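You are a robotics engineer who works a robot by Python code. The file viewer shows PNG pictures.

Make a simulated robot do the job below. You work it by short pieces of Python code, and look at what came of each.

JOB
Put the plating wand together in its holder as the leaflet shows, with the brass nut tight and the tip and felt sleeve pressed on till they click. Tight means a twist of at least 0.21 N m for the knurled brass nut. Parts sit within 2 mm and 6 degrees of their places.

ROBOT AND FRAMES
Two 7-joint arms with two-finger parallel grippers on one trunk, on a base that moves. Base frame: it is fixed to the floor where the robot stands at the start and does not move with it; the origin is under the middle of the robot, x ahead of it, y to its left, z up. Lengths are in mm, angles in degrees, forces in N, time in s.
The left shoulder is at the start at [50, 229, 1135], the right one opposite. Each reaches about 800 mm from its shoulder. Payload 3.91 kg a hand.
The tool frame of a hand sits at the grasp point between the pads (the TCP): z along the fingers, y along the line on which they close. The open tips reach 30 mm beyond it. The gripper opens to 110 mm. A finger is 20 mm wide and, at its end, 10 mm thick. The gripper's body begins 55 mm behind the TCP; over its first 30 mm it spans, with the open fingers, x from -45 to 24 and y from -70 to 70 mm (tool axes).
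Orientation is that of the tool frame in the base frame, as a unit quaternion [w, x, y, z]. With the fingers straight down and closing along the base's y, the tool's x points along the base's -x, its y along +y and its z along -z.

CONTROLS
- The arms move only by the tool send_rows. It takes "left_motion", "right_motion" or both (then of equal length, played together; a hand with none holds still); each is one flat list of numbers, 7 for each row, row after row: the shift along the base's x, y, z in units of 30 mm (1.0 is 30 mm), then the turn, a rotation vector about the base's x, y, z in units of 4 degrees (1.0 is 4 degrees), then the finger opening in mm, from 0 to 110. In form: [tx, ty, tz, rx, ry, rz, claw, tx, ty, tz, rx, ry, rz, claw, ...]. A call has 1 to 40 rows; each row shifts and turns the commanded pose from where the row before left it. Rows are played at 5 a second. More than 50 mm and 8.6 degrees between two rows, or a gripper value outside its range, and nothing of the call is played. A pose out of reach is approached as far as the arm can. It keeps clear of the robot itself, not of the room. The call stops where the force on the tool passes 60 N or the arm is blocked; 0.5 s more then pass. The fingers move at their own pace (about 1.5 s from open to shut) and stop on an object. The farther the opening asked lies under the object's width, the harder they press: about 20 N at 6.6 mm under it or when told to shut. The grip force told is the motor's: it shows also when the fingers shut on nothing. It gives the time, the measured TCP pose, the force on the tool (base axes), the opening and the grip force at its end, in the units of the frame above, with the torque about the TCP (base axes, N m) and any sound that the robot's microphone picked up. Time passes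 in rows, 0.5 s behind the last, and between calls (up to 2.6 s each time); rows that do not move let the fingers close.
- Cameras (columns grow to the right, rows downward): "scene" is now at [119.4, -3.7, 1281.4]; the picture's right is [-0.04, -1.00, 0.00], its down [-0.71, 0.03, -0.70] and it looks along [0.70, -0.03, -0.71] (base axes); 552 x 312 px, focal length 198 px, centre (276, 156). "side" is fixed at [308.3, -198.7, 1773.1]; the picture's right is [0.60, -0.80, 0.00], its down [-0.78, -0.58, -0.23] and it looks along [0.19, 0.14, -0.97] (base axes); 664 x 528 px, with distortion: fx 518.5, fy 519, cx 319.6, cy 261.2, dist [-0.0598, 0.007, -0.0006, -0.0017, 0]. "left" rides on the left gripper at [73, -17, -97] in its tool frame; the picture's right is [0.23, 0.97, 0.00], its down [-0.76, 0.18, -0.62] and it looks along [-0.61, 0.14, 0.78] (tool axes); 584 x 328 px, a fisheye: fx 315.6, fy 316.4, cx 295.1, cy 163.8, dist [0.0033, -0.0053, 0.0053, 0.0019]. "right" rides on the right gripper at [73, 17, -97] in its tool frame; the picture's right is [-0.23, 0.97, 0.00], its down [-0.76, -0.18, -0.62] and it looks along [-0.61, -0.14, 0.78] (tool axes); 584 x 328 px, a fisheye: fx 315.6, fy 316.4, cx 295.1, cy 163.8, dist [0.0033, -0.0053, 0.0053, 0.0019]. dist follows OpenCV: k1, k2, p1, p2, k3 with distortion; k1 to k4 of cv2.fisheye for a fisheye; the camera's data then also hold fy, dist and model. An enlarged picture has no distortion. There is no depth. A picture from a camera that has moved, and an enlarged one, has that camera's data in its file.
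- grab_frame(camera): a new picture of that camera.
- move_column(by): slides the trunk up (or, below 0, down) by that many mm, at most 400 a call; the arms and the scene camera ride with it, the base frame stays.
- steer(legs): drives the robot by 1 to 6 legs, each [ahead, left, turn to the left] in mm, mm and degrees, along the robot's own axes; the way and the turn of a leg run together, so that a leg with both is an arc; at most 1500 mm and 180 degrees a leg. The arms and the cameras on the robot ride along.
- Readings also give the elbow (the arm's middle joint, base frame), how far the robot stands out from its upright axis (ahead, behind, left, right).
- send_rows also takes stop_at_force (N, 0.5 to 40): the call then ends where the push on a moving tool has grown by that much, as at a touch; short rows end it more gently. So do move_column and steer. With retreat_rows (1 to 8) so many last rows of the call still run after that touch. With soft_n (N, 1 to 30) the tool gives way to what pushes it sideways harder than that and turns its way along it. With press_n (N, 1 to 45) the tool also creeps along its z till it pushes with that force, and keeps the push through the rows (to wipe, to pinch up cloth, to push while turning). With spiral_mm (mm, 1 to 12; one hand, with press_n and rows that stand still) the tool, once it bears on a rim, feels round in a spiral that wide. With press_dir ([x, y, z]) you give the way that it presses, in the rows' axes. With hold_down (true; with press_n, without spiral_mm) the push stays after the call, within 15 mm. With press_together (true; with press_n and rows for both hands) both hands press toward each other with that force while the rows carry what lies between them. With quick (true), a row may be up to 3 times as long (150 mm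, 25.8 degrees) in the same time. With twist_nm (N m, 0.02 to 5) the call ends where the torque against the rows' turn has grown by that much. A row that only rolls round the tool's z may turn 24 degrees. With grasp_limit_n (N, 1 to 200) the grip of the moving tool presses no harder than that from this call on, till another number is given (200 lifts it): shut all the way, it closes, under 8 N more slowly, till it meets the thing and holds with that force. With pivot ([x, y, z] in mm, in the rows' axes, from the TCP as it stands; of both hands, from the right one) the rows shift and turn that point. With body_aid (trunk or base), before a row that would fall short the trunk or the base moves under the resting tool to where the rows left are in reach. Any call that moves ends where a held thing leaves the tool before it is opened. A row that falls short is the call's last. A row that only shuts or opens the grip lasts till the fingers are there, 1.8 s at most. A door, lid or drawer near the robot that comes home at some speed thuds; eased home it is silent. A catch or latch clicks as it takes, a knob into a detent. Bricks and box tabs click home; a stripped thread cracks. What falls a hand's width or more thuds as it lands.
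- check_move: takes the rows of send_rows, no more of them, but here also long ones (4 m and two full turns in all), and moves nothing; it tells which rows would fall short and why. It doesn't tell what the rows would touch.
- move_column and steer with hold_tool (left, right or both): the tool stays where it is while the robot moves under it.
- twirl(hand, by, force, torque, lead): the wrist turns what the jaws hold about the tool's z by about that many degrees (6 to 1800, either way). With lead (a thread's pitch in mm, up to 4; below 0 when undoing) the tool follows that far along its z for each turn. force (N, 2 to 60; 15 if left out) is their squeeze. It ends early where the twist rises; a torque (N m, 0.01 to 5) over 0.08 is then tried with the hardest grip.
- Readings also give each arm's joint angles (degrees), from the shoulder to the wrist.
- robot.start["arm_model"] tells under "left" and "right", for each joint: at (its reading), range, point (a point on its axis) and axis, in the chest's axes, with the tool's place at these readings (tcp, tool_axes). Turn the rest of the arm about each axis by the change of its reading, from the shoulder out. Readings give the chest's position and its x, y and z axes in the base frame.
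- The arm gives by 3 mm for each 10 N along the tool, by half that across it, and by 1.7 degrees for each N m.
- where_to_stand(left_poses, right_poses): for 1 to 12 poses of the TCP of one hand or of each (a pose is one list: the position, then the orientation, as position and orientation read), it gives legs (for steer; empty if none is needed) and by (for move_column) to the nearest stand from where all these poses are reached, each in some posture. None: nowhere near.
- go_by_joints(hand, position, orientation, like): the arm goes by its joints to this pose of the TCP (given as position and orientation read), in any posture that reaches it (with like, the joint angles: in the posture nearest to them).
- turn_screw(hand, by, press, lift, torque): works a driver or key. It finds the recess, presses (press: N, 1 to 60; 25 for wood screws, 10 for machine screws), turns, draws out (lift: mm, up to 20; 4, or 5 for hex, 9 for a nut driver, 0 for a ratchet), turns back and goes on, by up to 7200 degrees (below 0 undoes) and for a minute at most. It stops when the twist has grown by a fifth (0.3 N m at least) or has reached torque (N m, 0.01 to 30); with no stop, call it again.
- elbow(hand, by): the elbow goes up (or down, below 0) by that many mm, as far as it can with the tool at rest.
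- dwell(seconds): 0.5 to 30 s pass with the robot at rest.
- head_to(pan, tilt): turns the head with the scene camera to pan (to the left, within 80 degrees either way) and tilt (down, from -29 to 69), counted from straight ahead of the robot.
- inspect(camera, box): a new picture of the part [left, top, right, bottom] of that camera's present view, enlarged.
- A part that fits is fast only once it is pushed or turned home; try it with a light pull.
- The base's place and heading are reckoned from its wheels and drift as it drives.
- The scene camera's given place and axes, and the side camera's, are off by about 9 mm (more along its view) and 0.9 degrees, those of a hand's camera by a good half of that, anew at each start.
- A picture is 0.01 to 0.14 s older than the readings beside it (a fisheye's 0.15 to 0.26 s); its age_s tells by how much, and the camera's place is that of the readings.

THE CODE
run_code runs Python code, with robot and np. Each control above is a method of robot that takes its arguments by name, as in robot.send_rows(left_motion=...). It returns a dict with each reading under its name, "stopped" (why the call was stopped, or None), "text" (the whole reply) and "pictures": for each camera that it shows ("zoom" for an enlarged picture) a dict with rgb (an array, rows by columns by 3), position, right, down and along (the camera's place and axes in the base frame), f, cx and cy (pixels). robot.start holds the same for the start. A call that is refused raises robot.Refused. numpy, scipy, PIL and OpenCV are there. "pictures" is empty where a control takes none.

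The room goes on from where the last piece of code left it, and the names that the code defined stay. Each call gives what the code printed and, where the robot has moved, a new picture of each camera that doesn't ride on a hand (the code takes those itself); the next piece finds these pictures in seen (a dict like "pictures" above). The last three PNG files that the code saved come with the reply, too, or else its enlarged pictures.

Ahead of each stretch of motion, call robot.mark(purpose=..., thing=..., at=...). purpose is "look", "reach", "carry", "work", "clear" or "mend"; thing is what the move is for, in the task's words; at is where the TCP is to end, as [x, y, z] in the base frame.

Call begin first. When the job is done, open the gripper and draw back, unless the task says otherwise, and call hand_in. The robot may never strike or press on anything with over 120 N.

Request:
begin()

```text
The code runs in /workdir/runs/start0.
clock: 0.0
left_position: [498.8, 157.7, 1076.3]
left_orientation: [-0.001, -0.001, 1.0, 0.0]
left_force: [0.4, -0.9, -0.4]
left_wrist_torque: [-0.03, -0.02, 0.0]
left_gripper_width: 109.8
left_grasp_force: 0.0
left_joint angles: [107.6, 33.5, -91.9, 85.9, -75.8, 98.7, -126.6]
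left_elbow: [308.3, 382.5, 1216.0]
right_position: [325.2, -135.8, 1122.5]
right_orientation: [0.0, -0.001, 1.0, -0.001]
right_force: [-0.7, 1.1, -0.1]
right_wrist_torque: [-0.01, -0.01, 0.01]
right_gripper_width: 110.0
right_grasp_force: 0.1
right_joint angles: [97.1, 37.4, -60.9, 119.9, -66.7, 115.2, -90.7]
right_elbow: [307.0, -402.8, 1176.9]
trunk travel left (down, up): [-355.0, 148.0]
robot x, y, heading: [1.0, -0.7, -0.2]
stands out: [547.0, 295.0, 446.0, 473.0]
chest position: [-0.3, -0.3, 1135.2]
chest axes: [[1.0, 0.0, 0.0], [0.0, 1.0, 0.0], [0.0, 0.0, 1.0]]
head pan, tilt: [-2.3, 45.2]
at 0 s; pictures: scene, side
```

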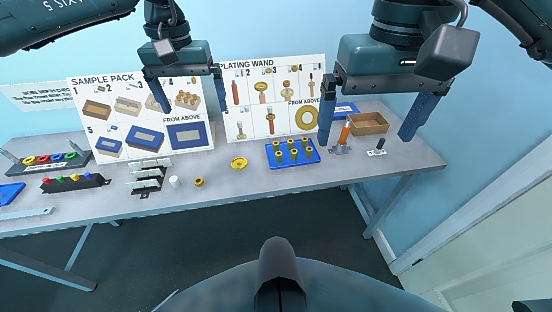

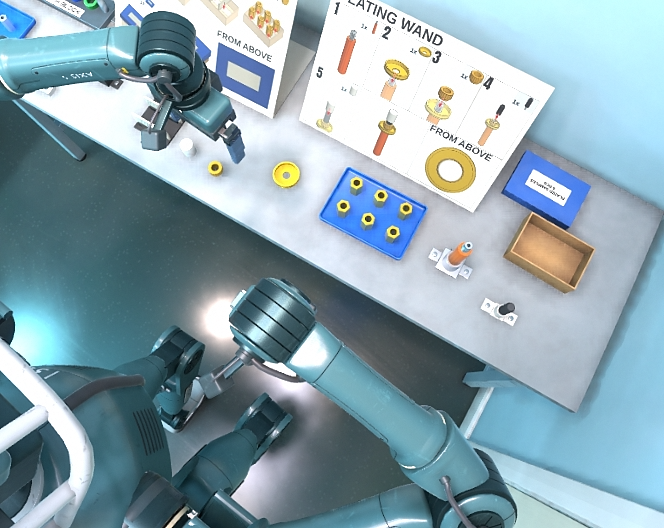

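```python
from PIL import Image
import cv2
def save(p,name):
    Image.fromarray(p['rgb']).save(name)
def insp(cam,box,name):
    r=robot.inspect(camera=cam,box=box)
    p=r['pictures']['zoom']; save(p,name)
    return p
p=insp('side',[295,0,565,215],'a.png')
print({k:(v if k!='rgb' else v.shape) for k,v in p.items()})
p=insp('scene',[210,50,330,145],'b.png')
p=insp('side',[410,210,540,340],'c.png')
print(robot.start.keys())
print(robot.start['arm_model'])
```

```text
{'position': array([ 308.3, -198.7, 1773.1]), 'right': array([ 0.5996, -0.8003,  0.    ]), 'down': array([-0.7784, -0.5832, -0.2322]), 'along': array([ 0.1859,  0.1393, -0.9727]), 'f': 1219.5, 'cx': 63.0, 'cy': 632.0, 'age_s': 0.036, 'rgb': (524, 664, 3)}
dict_keys(['stopped', 'text', 'clock', 'left_position', 'left_orientation', 'left_force', 'left_wrist_torque', 'left_gripper_width', 'left_grasp_force', 'left_joint angles', 'left_elbow', 'right_position', 'right_orientation', 'right_force', 'right_wrist_torque', 'right_gripper_width', 'right_grasp_force', 'right_joint angles', 'right_elbow', 'trunk travel left (down, up)', 'robot x, y, heading', 'stands out', 'chest position', 'chest axes', 'head pan, tilt', 'pictures', 'arm_model'])
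{'left': {'at': [107.61, 33.46, -91.95, 85.94, -75.8, 98.72, -126.57], 'range': [[-66.0, 170.0], [-23.0, 147.0], [-147.0, 147.0], [2.0, 144.0], [-164.0, 164.0], [-115.0, 115.0], [-172.0, 172.0]], 'point': [[50.0, 164.6, 0.0], [50.0, 229.0, 0.0], [124.0, 280.3, 23.5], [307.2, 383.2, 80.9], [379.0, 319.3, 100.4], [499.5, 157.6, 131.4], [499.5, 157.6, 76.4]], 'axis': [[0.0, -1.0, 0.0], [-0.3026, 0.0, 0.9531], [-0.7952, -0.5513, -0.2524], [0.2845, 0.0284, -0.9582], [-0.5905, 0.7926, -0.1519], [0.8019, 0.5974, -0.0002], [0.0, 0.0004, 1.0]], 'slides': [False, False, False, False, False, False, False], 'tcp': [499.5, 157.6, -58.6], 'tool_axes': [[-1.0, -0.0019, 0.0], [-0.0019, 1.0, -0.0004], [0.0, -0.0004, -1.0]]}, 'right': {'at': [97.08, 37.38, -60.94, 119.9, -66.69, 115.16, -90.71], 'range': [[-66.0, 170.0], [-23.0, 147.0], [-147.0, 147.0], [2.0, 144.0], [-164.0, 164.0], [-115.0, 115.0], [-172.0, 172.0]], 'point': [[50.0, -164.6, 0.0], [50.0, -229.0, 0.0], [123.3, -285.5, 9.1], [303.8, -403.3, 41.3], [323.2, -320.0, 89.4], [325.6, -135.5, 176.2], [325.6, -135.4, 121.2]], 'axis': [[0.0, -1.0, 0.0], [0.1233, 0.0, -0.9924], [0.7886, -0.607, 0.098], [-0.4004, -0.386, 0.8311], [0.0115, 0.9048, 0.4257], [-0.9999, 0.0126, 0.0003], [-0.0003, 0.0006, -1.0]], 'slides': [False, False, False, False, False, False, False], 'tcp': [325.5, -135.3, -13.8], 'tool_axes': [[-1.0, 0.0002, 0.0003], [0.0002, 1.0, 0.0006], [-0.0003, 0.0006, -1.0]]}}
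at 0 s; pictures: a.png, b.png, c.png
```

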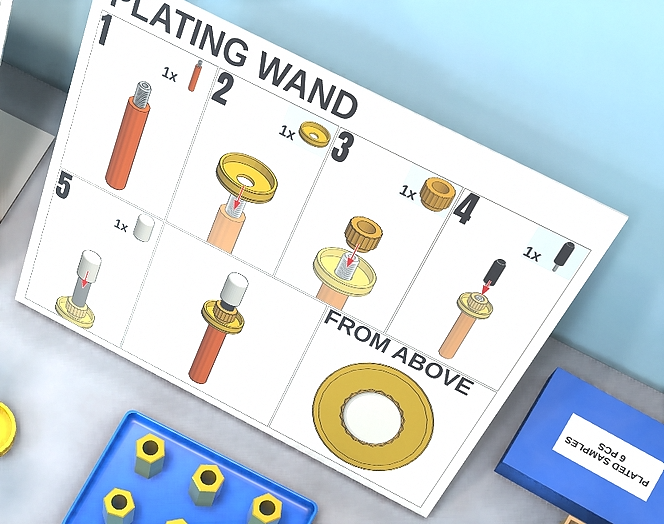

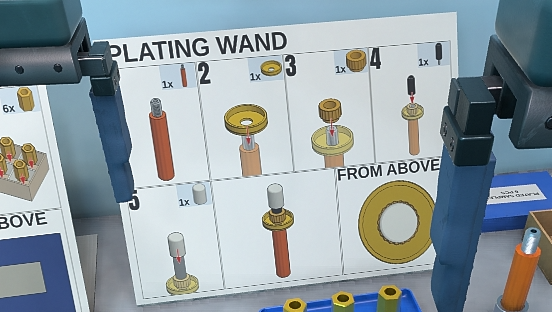

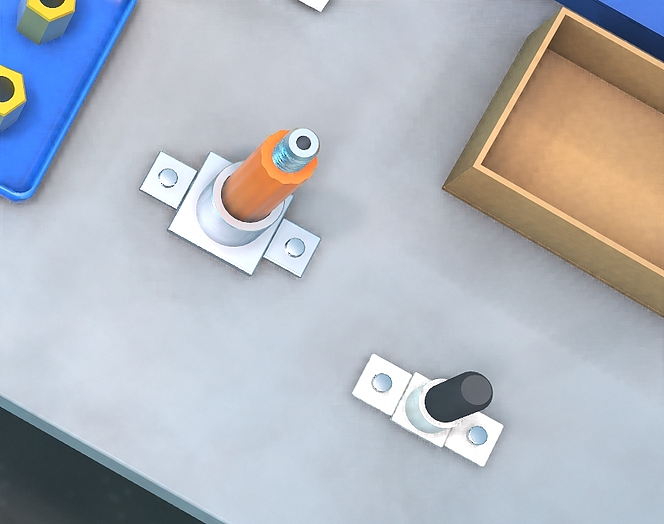

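```python
def tile(ps,name,cols=2):
    ims=[p['rgb'] for p in ps]
    h=max(i.shape[0] for i in ims); w=max(i.shape[1] for i in ims)
    rows=(len(ims)+cols-1)//cols
    out=np.zeros((rows*h,cols*w,3),np.uint8)
    for k,i in enumerate(ims):
        out[(k//cols)*h:(k//cols)*h+i.shape[0],(k%cols)*w:(k%cols)*w+i.shape[1]]=i
    Image.fromarray(out).save(name)
def Z(cam,box):
    return robot.inspect(camera=cam,box=box)['pictures']['zoom']
ps=[Z('side',[370,25,450,105]),Z('side',[415,50,495,130]),Z('side',[465,80,545,160]),Z('side',[305,65,405,165])]
tile(ps,'a.png')
P1=[Z('side',[170,130,235,185]),Z('side',[258,150,318,200]),Z('scene',[160,165,215,197]),Z('scene',[215,148,265,178])]
tile(P1,'b.png')
P2=[Z('side',[420,230,485,285]),Z('side',[470,285,530,335]),Z('scene',[310,115,380,160]),Z('scene',[350,130,405,162])]
tile(P2,'c.png')
for p in P1+P2: print({k:(v if k!='rgb' else v.shape) for k,v in p.items()})
```

```text
{'position': array([ 308.3, -198.7, 1773.1]), 'right': array([ 0.5996, -0.8003,  0.    ]), 'down': array([-0.7784, -0.5832, -0.2322]), 'along': array([ 0.1859,  0.1393, -0.9727]), 'f': 4866.8, 'cx': 1436.4, 'cy': 1239.0, 'age_s': 0.036, 'rgb': (524, 664, 3)}
{'position': array([ 308.3, -198.7, 1773.1]), 'right': array([ 0.5996, -0.8003,  0.    ]), 'down': array([-0.7784, -0.5832, -0.2322]), 'along': array([ 0.1859,  0.1393, -0.9727]), 'f': 5409.4, 'cx': 662.1, 'cy': 1161.9, 'age_s': 0.036, 'rgb': (524, 664, 3)}
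{'position': array([ 119.4,   -3.7, 1281.4]), 'right': array([-0.0408, -0.9992,  0.    ]), 'down': array([-0.709 ,  0.029 , -0.7046]), 'along': array([ 0.704 , -0.0288, -0.7096]), 'f': 1931.1, 'cx': 1138.9, 'cy': -87.8, 'age_s': 0.022, 'rgb': (312, 552, 3)}
{'position': array([ 119.4,   -3.7, 1281.4]), 'right': array([-0.0408, -0.9992,  0.    ]), 'down': array([-0.709 ,  0.029 , -0.7046]), 'along': array([ 0.704 , -0.0288, -0.7096]), 'f': 2059.8, 'cx': 650.4, 'cy': 83.2, 'age_s': 0.022, 'rgb': (312, 552, 3)}
{'position': array([ 308.3, -198.7, 1773.1]), 'right': array([ 0.5996, -0.8003,  0.    ]), 'down': array([-0.7784, -0.5832, -0.2322]), 'along': array([ 0.1859,  0.1393, -0.9727]), 'f': 4905.2, 'cx': -933.1, 'cy': 296.8, 'age_s': 0.036, 'rgb': (524, 664, 3)}
{'position': array([ 308.3, -198.7, 1773.1]), 'right': array([ 0.5996, -0.8003,  0.    ]), 'down': array([-0.7784, -0.5832, -0.2322]), 'along': array([ 0.1859,  0.1393, -0.9727]), 'f': 5344.2, 'cx': -1547.8, 'cy': -247.0, 'age_s': 0.036, 'rgb': (524, 664, 3)}
{'position': array([ 119.4,   -3.7, 1281.4]), 'right': array([-0.0408, -0.9992,  0.    ]), 'down': array([-0.709 ,  0.029 , -0.7046]), 'along': array([ 0.704 , -0.0288, -0.7096]), 'f': 1373.2, 'cx': -202.4, 'cy': 284.3, 'age_s': 0.022, 'rgb': (312, 552, 3)}
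{'position': array([ 119.4,   -3.7, 1281.4]), 'right': array([-0.0408, -0.9992,  0.    ]), 'down': array([-0.709 ,  0.029 , -0.7046]), 'along': array([ 0.704 , -0.0288, -0.7096]), 'f': 1931.1, 'cx': -713.6, 'cy': 253.5, 'age_s': 0.022, 'rgb': (312, 552, 3)}
at 0 s; pictures: a.png, b.png, c.png
```

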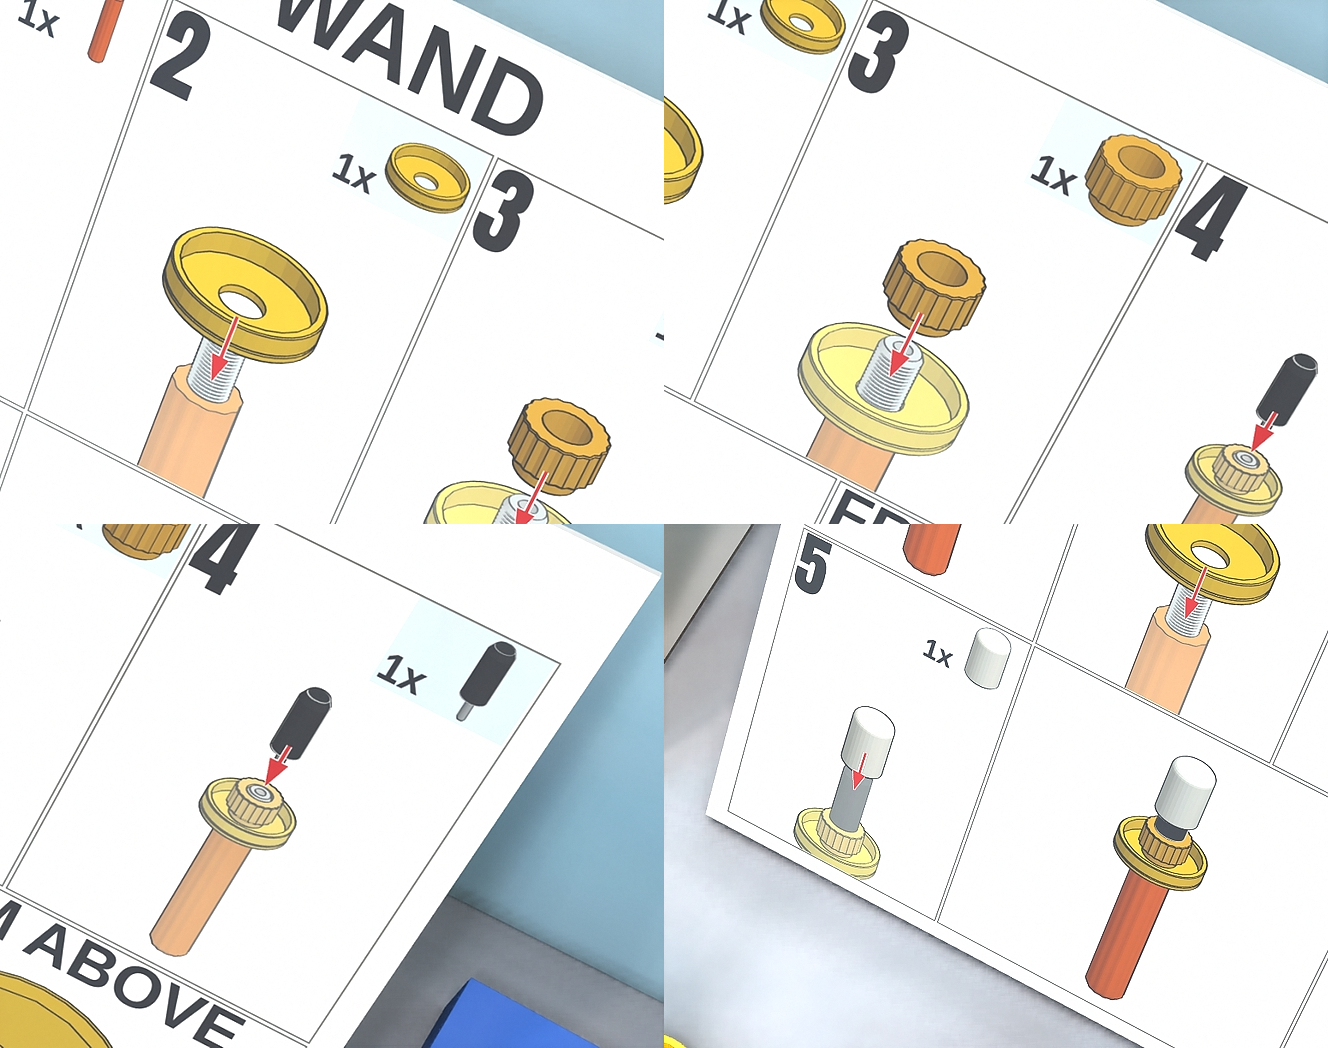

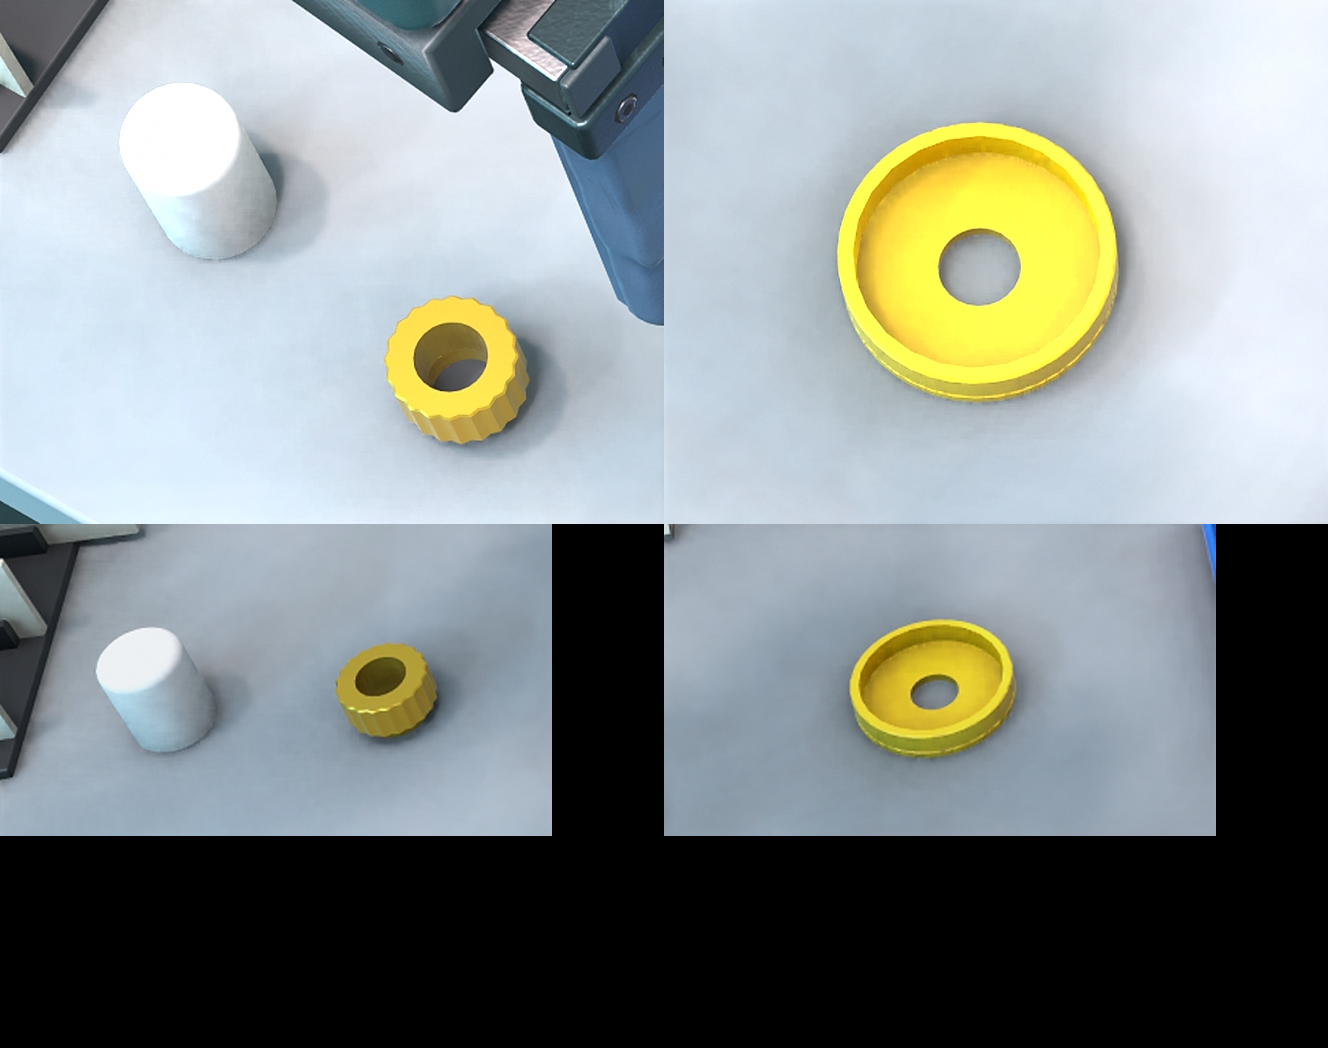

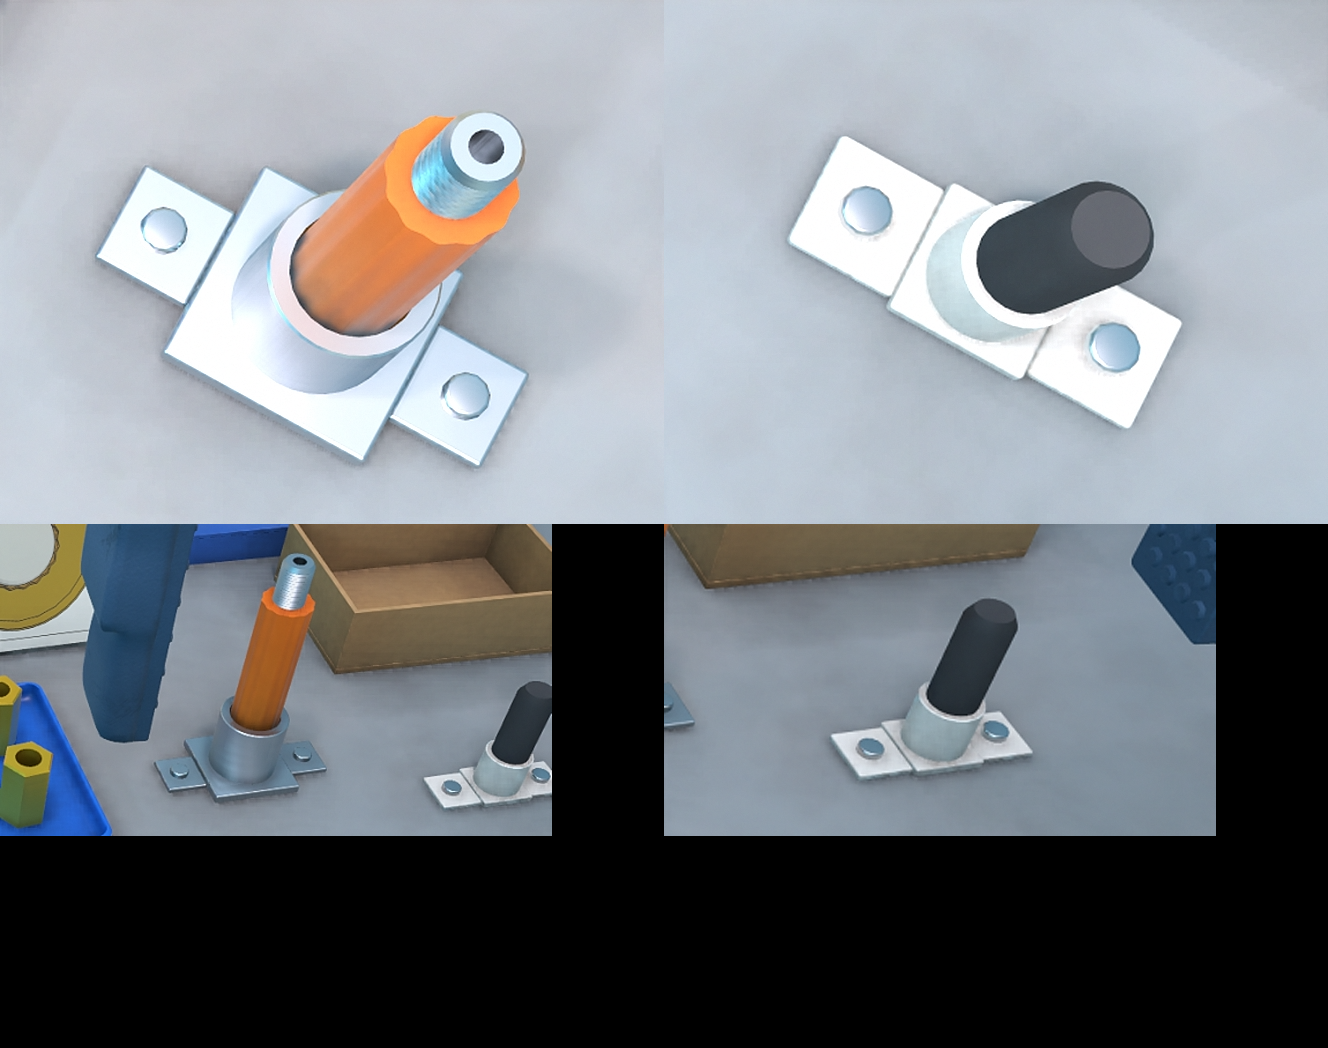

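```python
def ray(p,u,v):
    d=p['right']*(u-p['cx'])/p['f']+p['down']*(v-p['cy'])/p['f']+p['along']
    return np.array(p['position'],float),d/np.linalg.norm(d)
def tri(*rs):
    A=np.zeros((3,3));b=np.zeros(3)
    for o,d in rs:
        M=np.eye(3)-np.outer(d,d);A+=M;b+=M@o
    x=np.linalg.solve(A,b)
    return x.round(1),[round(float(np.linalg.norm(np.cross(x-o,d))),1) for o,d in rs]
def onz(p,u,v,z):
    o,d=ray(p,u,v);return o+d*(z-o[2])/d[2]
def proj(p,X):
    d=np.array(X,float)-p['position'];z=d@p['along']
    return np.array([p['cx']+p['f']*(d@p['right'])/z,p['cy']+p['f']*(d@p['down'])/z]).T
print('sleeve top',tri(ray(P1[0],180,138),ray(P1[2],139,658-524)))
print('nut top',tri(ray(P1[0],451,357),ray(P1[2],381,676-524)))
print('dish hole',tri(ray(P1[1],980-664,267),ray(P1[3],935-664,692-524)))
print('dish rim',tri(ray(P1[1],977-664,253),ray(P1[3],932-664,679-524)))
print('stud top',tri(ray(P2[0],486,147),ray(P2[2],300,562-524)))
print('screw L',tri(ray(P2[0],164,229),ray(P2[2],180,771-524)))
print('screw R',tri(ray(P2[0],466,395),ray(P2[2],303,753-524)))
print('tip top',tri(ray(P2[1],1110-664,229),ray(P2[3],994-664,612-524)))
print('screw L',tri(ray(P2[1],868-664,210),ray(P2[3],871-664,747-524)))
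print('screw R',tri(ray(P2[1],1115-664,346),ray(P2[3],996-664,730-524)))
l=robot.grab_frame(camera='left')['pictures']['left'];r=robot.grab_frame(camera='right')['pictures']['right']
tile([l,r],'a.png')
print({k:(v if k!='rgb' else v.shape) for k,v in l.items()})
```

```text
sleeve top (array([533.6, 316.4, 773.6]), [3.5, 3.5])
nut top (array([531.2, 238.9, 763.3]), [3.7, 3.7])
dish hole (array([609.4, 111.5, 752.6]), [3.2, 3.2])
dish rim (array([609.4, 111.7, 759.2]), [3.2, 3.2])
stud top (array([ 655.4, -266.1,  898.4]), [0.0, 0.0])
screw L (array([ 651.2, -232.5,  766.3]), [1.1, 1.1])
screw R (array([ 658.6, -302.2,  769.7]), [0.3, 0.3])
tip top (array([ 630.4, -397.7,  834.2]), [0.8, 0.8])
screw L (array([ 627.2, -373. ,  771.4]), [0.2, 0.2])
screw R (array([ 633.2, -423.5,  772.5]), [0.5, 0.5])
{'position': array([ 426.5,  140.2, 1172.9]), 'right': array([-2.307e-01,  9.730e-01, -8.000e-04]), 'down': array([0.7607, 0.1809, 0.6234]), 'along': array([ 0.6067,  0.1432, -0.7819]), 'f': 315.6, 'cx': 295.1, 'cy': 163.8, 'fy': 316.4, 'dist': array([ 0.0033, -0.0053,  0.0053,  0.0019]), 'model': 'fisheye', 'age_s': 0.234, 'rgb': (328, 584, 3)}
at 0 s; pictures: a.png
```

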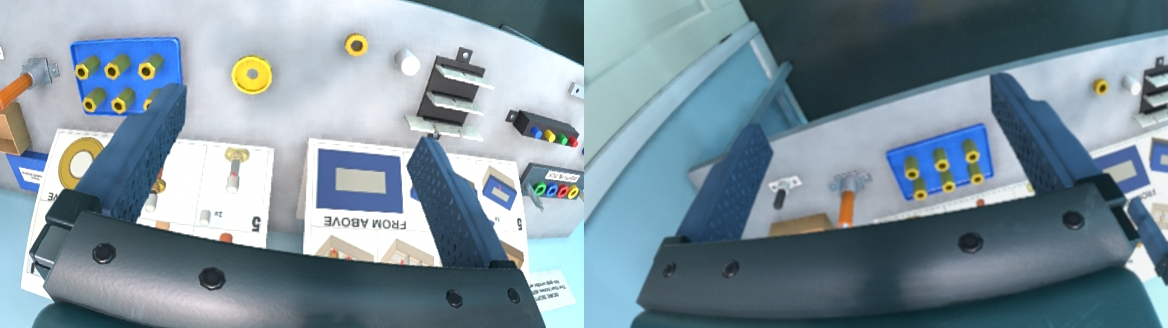

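```python
L0=[Z('left',[330,20,430,82]),Z('left',[205,45,300,102]),Z('left',[0,45,100,110]),Z('right',[170,160,300,235]),Z('right',[480,60,580,115]),Z('left',[60,30,200,120])]
tile(L0,'a.png')
T0=[Z('side',[315,160,435,265]),Z('scene',[255,128,330,172]),Z('right',[285,120,425,205])]
tile(T0,'b.png')
print([p['rgb'].shape for p in L0+T0])
```

```text
[(584, 584, 3), (584, 584, 3), (584, 584, 3), (584, 584, 3), (584, 584, 3), (584, 584, 3), (524, 664, 3), (312, 552, 3), (584, 584, 3)]
at 0 s; pictures: a.png, b.png
```

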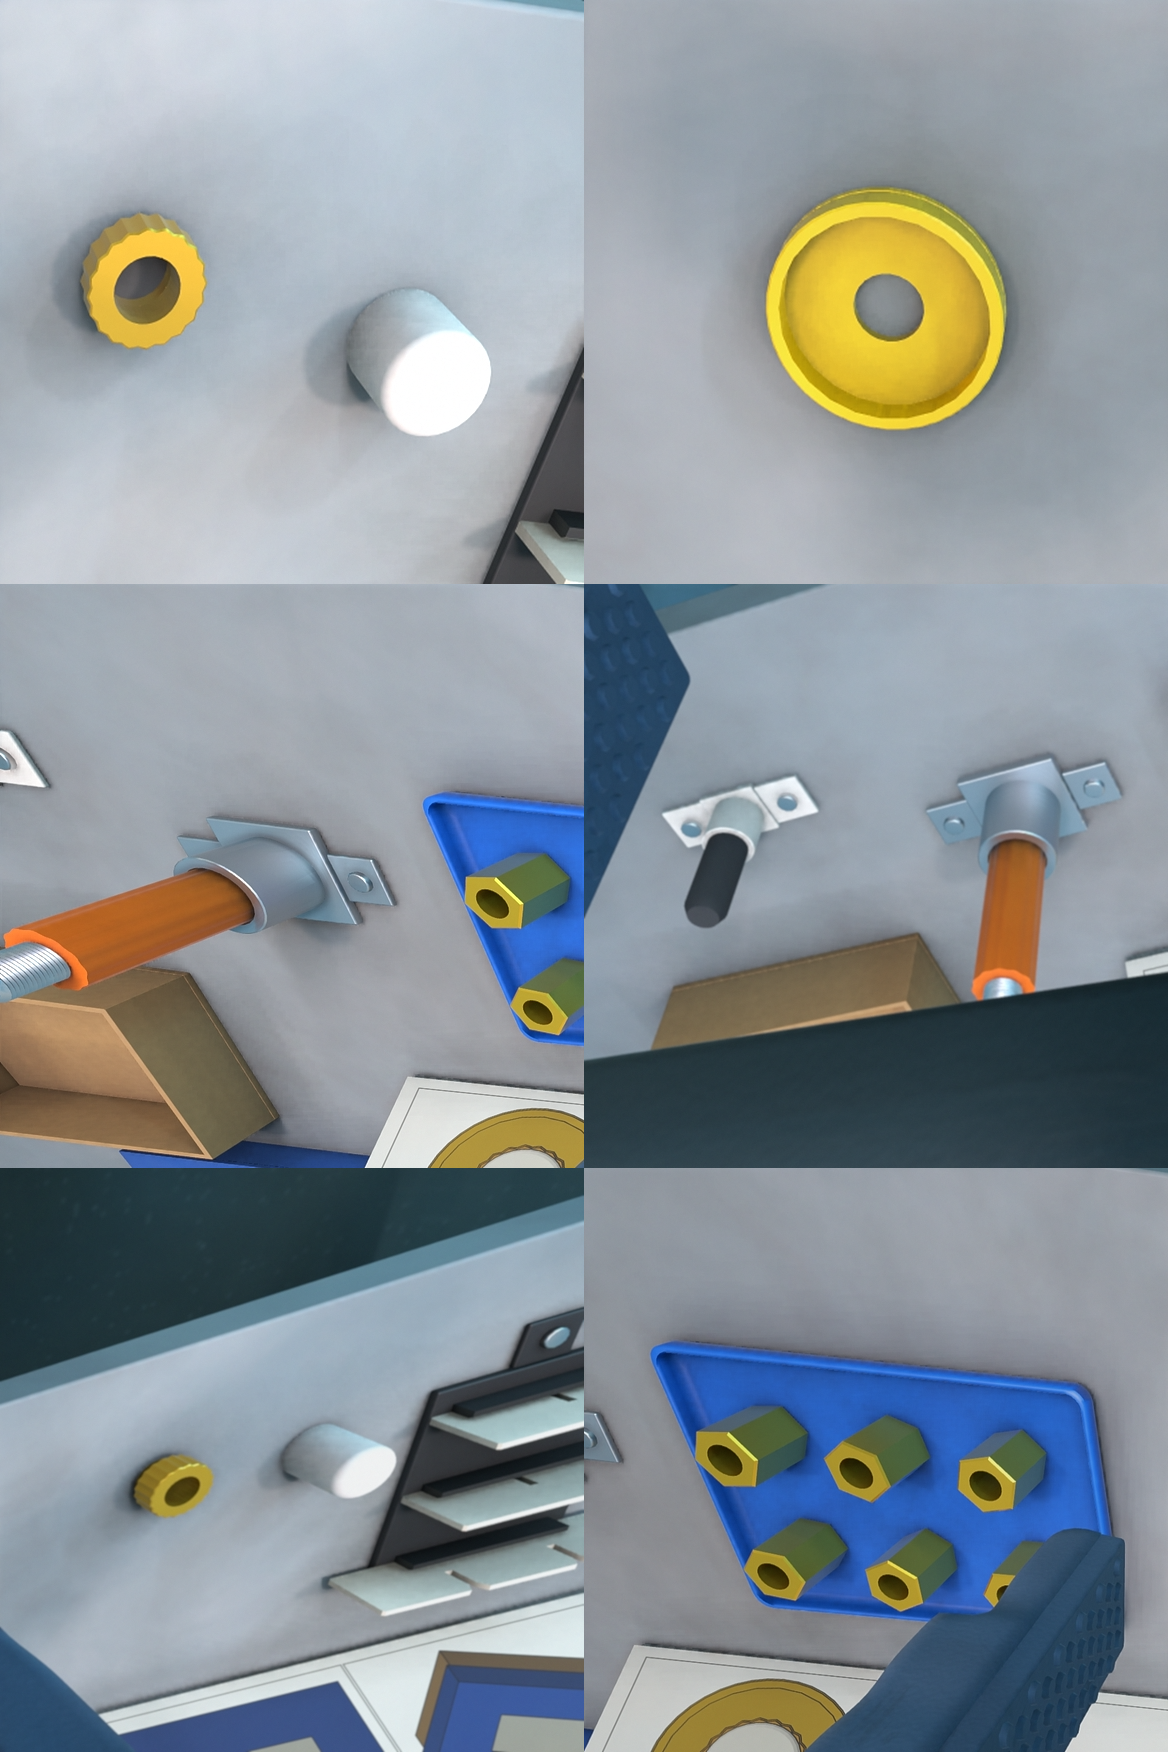

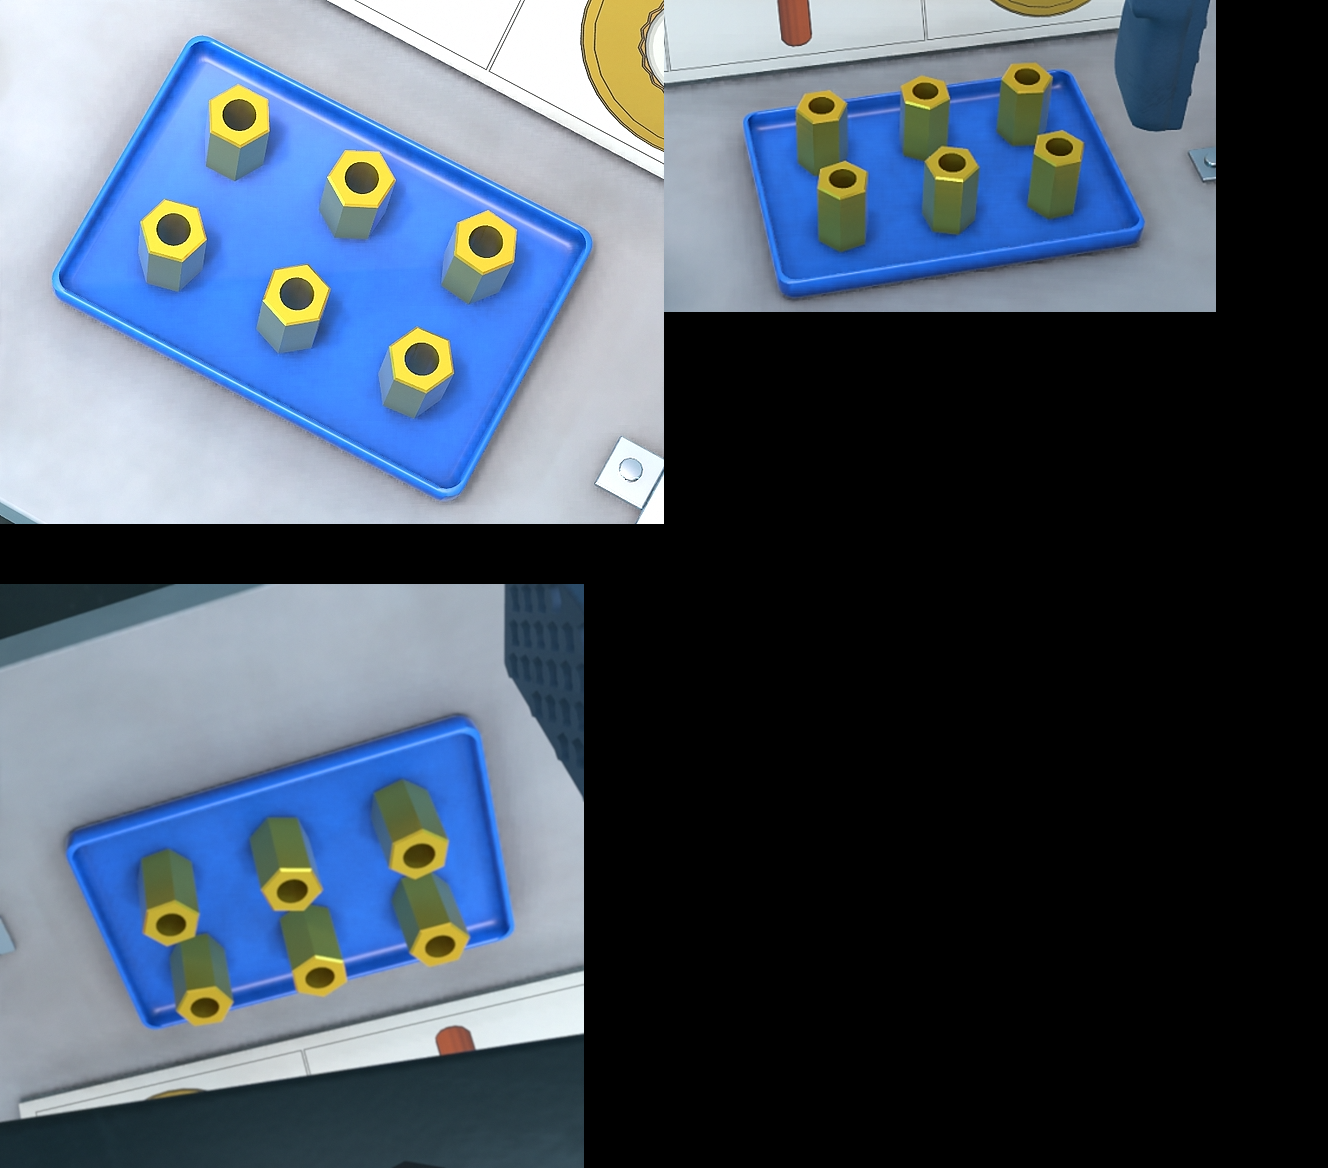

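```python
from scipy.spatial.transform import Rotation as Rot
from scipy.optimize import least_squares
np.set_printoptions(precision=2,suppress=True,linewidth=150)
def q2R(q): return Rot.from_quat([q[1],q[2],q[3],q[0]]).as_matrix()
def R2q(R):
    q=Rot.from_matrix(R).as_quat();return [float(q[3]),float(q[0]),float(q[1]),float(q[2])]
S=dict(robot.start)
def pose(h): return np.array(S[h+'_position'],float),q2R(S[h+'_orientation'])
def tag(p,cam):
    p['cam']=cam
    if cam in('left','right'): p['tp'],p['tR']=pose(cam)
    else: p['tp'],p['tR']=np.zeros(3),np.eye(3)
    return p
def Z(cam,box): return tag(robot.inspect(camera=cam,box=[int(b) for b in box])['pictures']['zoom'],cam)
def G(cam): return tag(robot.grab_frame(camera=cam)['pictures'][cam],cam)
for p,c in zip(P1+P2+L0+T0,['side','side','scene','scene']*2+['left','left','left','right','right','left','side','scene','right']): tag(p,c)
OBS=[]
def ob(p,n,u,v,s=1.5): OBS.append((p,n,u,v,s))
ob(P1[0],'sl',180,138,3);ob(P1[2],'sl',139,658-524,3);ob(L0[0],'sl',437,384,3);ob(L0[4],'sl',366,1471-1168,3)
ob(P1[0],'nut',451,357);ob(P1[2],'nut',381,676-524);ob(L0[0],'nut',147,290);ob(L0[4],'nut',182,1490-1168)
ob(P1[1],'dish',977-664,253);ob(P1[3],'dish',932-664,679-524);ob(L0[1],'dish',886-584,316)
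ob(P2[0],'stud',486,147);ob(P2[2],'stud',300,562-524)
ob(P2[0],'s1',164,229);ob(P2[2],'s1',180,771-524);ob(L0[2],'s1',359,882-584);ob(L0[3],'s1',1094-584,788-584)
ob(P2[0],'s2',466,395);ob(P2[2],'s2',303,753-524);ob(L0[3],'s2',954-584,826-584)
ob(P2[1],'tip',1110-664,229);ob(P2[3],'tip',994-664,612-524);ob(L0[3],'tip',705-584,916-584)
ob(P2[1],'s3',868-664,210);ob(P2[3],'s3',871-664,747-524);ob(L0[3],'s3',788-584,802-584)
ob(P2[1],'s4',1115-664,346);ob(P2[3],'s4',996-664,730-524);ob(L0[3],'s4',691-584,829-584)
for n,a,b,c,d in [('h1',(239,115),(821,105),(440,946),None),('h2',(361,178),(925,91),(320,977),(894,1584)),('h3',(486,241),(1027,76),(205,1007),(774,1576)),('h4',(173,229),(843,179),(419,855),(986,1484)),('h5',(296,294),(952,163),(292,891),(855,1473)),('h6',(422,359),(1058,147),(170,924),(725,1460))]:
    ob(T0[0],n,*a);ob(T0[1],n,b[0]-664,b[1]);ob(T0[2],n,c[0],c[1]-584)
    if d: ob(L0[5],n,d[0]-584,d[1]-1168)
CAMS=['side','scene','left','right']
CAL={c:np.zeros(6) for c in CAMS}
def cor(p,cal=None):
    c=(cal or CAL)[p['cam']];R=p['tR']
    D=R@Rot.from_rotvec(np.radians(c[3:])).as_matrix()@R.T
    q=dict(p);q['position']=p['position']+R@c[:3]
    for k in('right','down','along'):q[k]=D@p[k]
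    return q
PT={}
EXTRA=[lambda P,C:[(P['s1'][2]-P['s2'][2])/.3,(P['s3'][2]-P['s4'][2])/.3,(P['s1'][2]-P['s3'][2])/.5]+[(P['h%d'%i][2]-P['h1'][2])/.3 for i in range(2,7)]]
def BA(verbose=True):
    names=sorted({o[1] for o in OBS})
    for n in names:
        if n not in PT: PT[n]=tri(*[ray(cor(o[0]),o[2],o[3]) for o in OBS if o[1]==n])[0]
    def unpack(x): return {c:x[6*i:6*i+6] for i,c in enumerate(CAMS)},{n:x[24+3*i:27+3*i] for i,n in enumerate(names)}
    def res(x):
        C,P=unpack(x);r=[];cache={}
        for p,n,u,v,s in OBS:
            if id(p) not in cache: cache[id(p)]=cor(p,C)
            q=cache[id(p)]
            X=P[n]
            if n.startswith('T'): X=p['tp']+p['tR']@X
            ss=np.hypot(s,0.0006*p['f'])
            r+=list((proj(q,X)-[u,v])/ss)
        for c in CAMS:
            k=1 if c in('side','scene') else .55
            r+=list(C[c][:3]/(6*k))+list(C[c][3:]/(.55*k))
        for e in EXTRA: r+=list(e(P,C))
        return np.array(r)
    x0=np.concatenate([CAL[c] for c in CAMS]+[PT[n] for n in names])
    s=least_squares(res,x0)
    C,P=unpack(s.x);CAL.update(C);PT.update(P)
    sd=np.sqrt(np.diag(np.linalg.pinv(s.jac.T@s.jac)));Cs,Ps=unpack(sd)
    if verbose:
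        for c in CAMS:print(c,C[c],Cs[c])
        for n in names:print(n,P[n],Ps[n])
    rr=s.fun[:2*len(OBS)].reshape(-1,2)
    print('rms',np.sqrt((rr**2).mean()),[(o[0]['cam'],o[1],r.round(1)) for o,r in zip(OBS,rr) if np.abs(r).max()>2])
BA()
```

```text
side [-0.51 -4.44  1.99  0.27  0.3  -0.09] [4.72 4.31 5.02 0.25 0.28 0.2 ]
scene [-6.3   3.05  4.35  0.97  0.23 -0.73] [3.6  3.3  3.22 0.21 0.32 0.24]
left [ 0.51 -3.82  2.89  0.23  0.03 -0.09] [2.64 2.71 2.52 0.23 0.26 0.21]
right [-2.58  4.23 -0.98  0.11 -0.27 -0.23] [2.48 2.46 2.34 0.19 0.24 0.2 ]
dish [605.43 115.39 758.75] [3.85 2.98 5.5 ]
h1 [665.23 -21.19 794.18] [4.13 2.77 4.94]
h2 [672.13 -76.62 794.17] [4.17 2.8  4.94]
h3 [ 680.4  -132.19  794.16] [4.25 2.96 4.95]
h4 [609.42 -28.69 794.16] [3.7  2.67 4.94]
h5 [617.16 -84.46 794.22] [3.76 2.74 4.94]
h6 [ 624.72 -139.85  794.16] [3.84 2.92 4.94]
nut [525.91 242.02 768.6 ] [3.41 3.69 5.54]
s1 [ 649.43 -232.31  755.22] [4.22 3.4  5.5 ]
s2 [ 657.76 -303.87  755.24] [4.36 3.86 5.51]
s3 [ 625.92 -376.06  755.21] [4.19 4.35 5.51]
s4 [ 631.83 -427.95  755.21] [4.3  4.78 5.52]
sl [526.72 317.11 783.92] [3.57 4.46 5.83]
stud [ 653.58 -267.78  889.35] [4.1  3.44 4.47]
tip [ 628.94 -401.66  819.73] [4.17 4.44 5.03]
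rms 0.2568788514611462 []
at 0 s; pictures: none, as the robot has not moved
```

```python
sd=Z('side',[0,0,664,528]);sc=G('scene')
print(sd['f'],sd['cx'],sd['cy'])
A=Z('scene',[60,40,340,200]);B=Z('side',[436,245,476,277]);C=Z('scene',[330,138,355,156])
tile([sd,A,B,C],'a.png')
csc=cor(sc)
for n,uv in [('edge',(0,237)),('edge',(200,207)),('edge',(446,166)),('leafR bot',(317,135)),('leafL bot',(227,143)),('leaf2 R',(213,149)),('leaf2 L',(98,165))]:
    print(n,onz(csc,*uv,750))
dn=[0,0,1,0]
r=robot.where_to_stand(left_poses=[[605,115,782]+dn,[526,242,790]+dn,[527,317,795]+dn,[654,-268,890]+dn,[654,-268,1010]+dn],right_poses=[[629,-402,825]+dn,[654,-268,990]+dn,[654,-268,930]+dn])
print(r['text'])
```

```text
491.9 318.9 258.4
edge [378.94 759.72 750.  ]
edge [438.15 222.92 750.  ]
edge [ 547.91 -618.93  750.  ]
leafR bot [ 751.52 -198.98  750.  ]
leafL bot [727.97 175.52 750.  ]
leaf2 R [695.98 226.89 750.  ]
leaf2 L [639.11 640.7  750.  ]
legs: [[225.0, -225.0, 0.0]]
by: 0.0
at 0 s; pictures: scene, side, a.png
```

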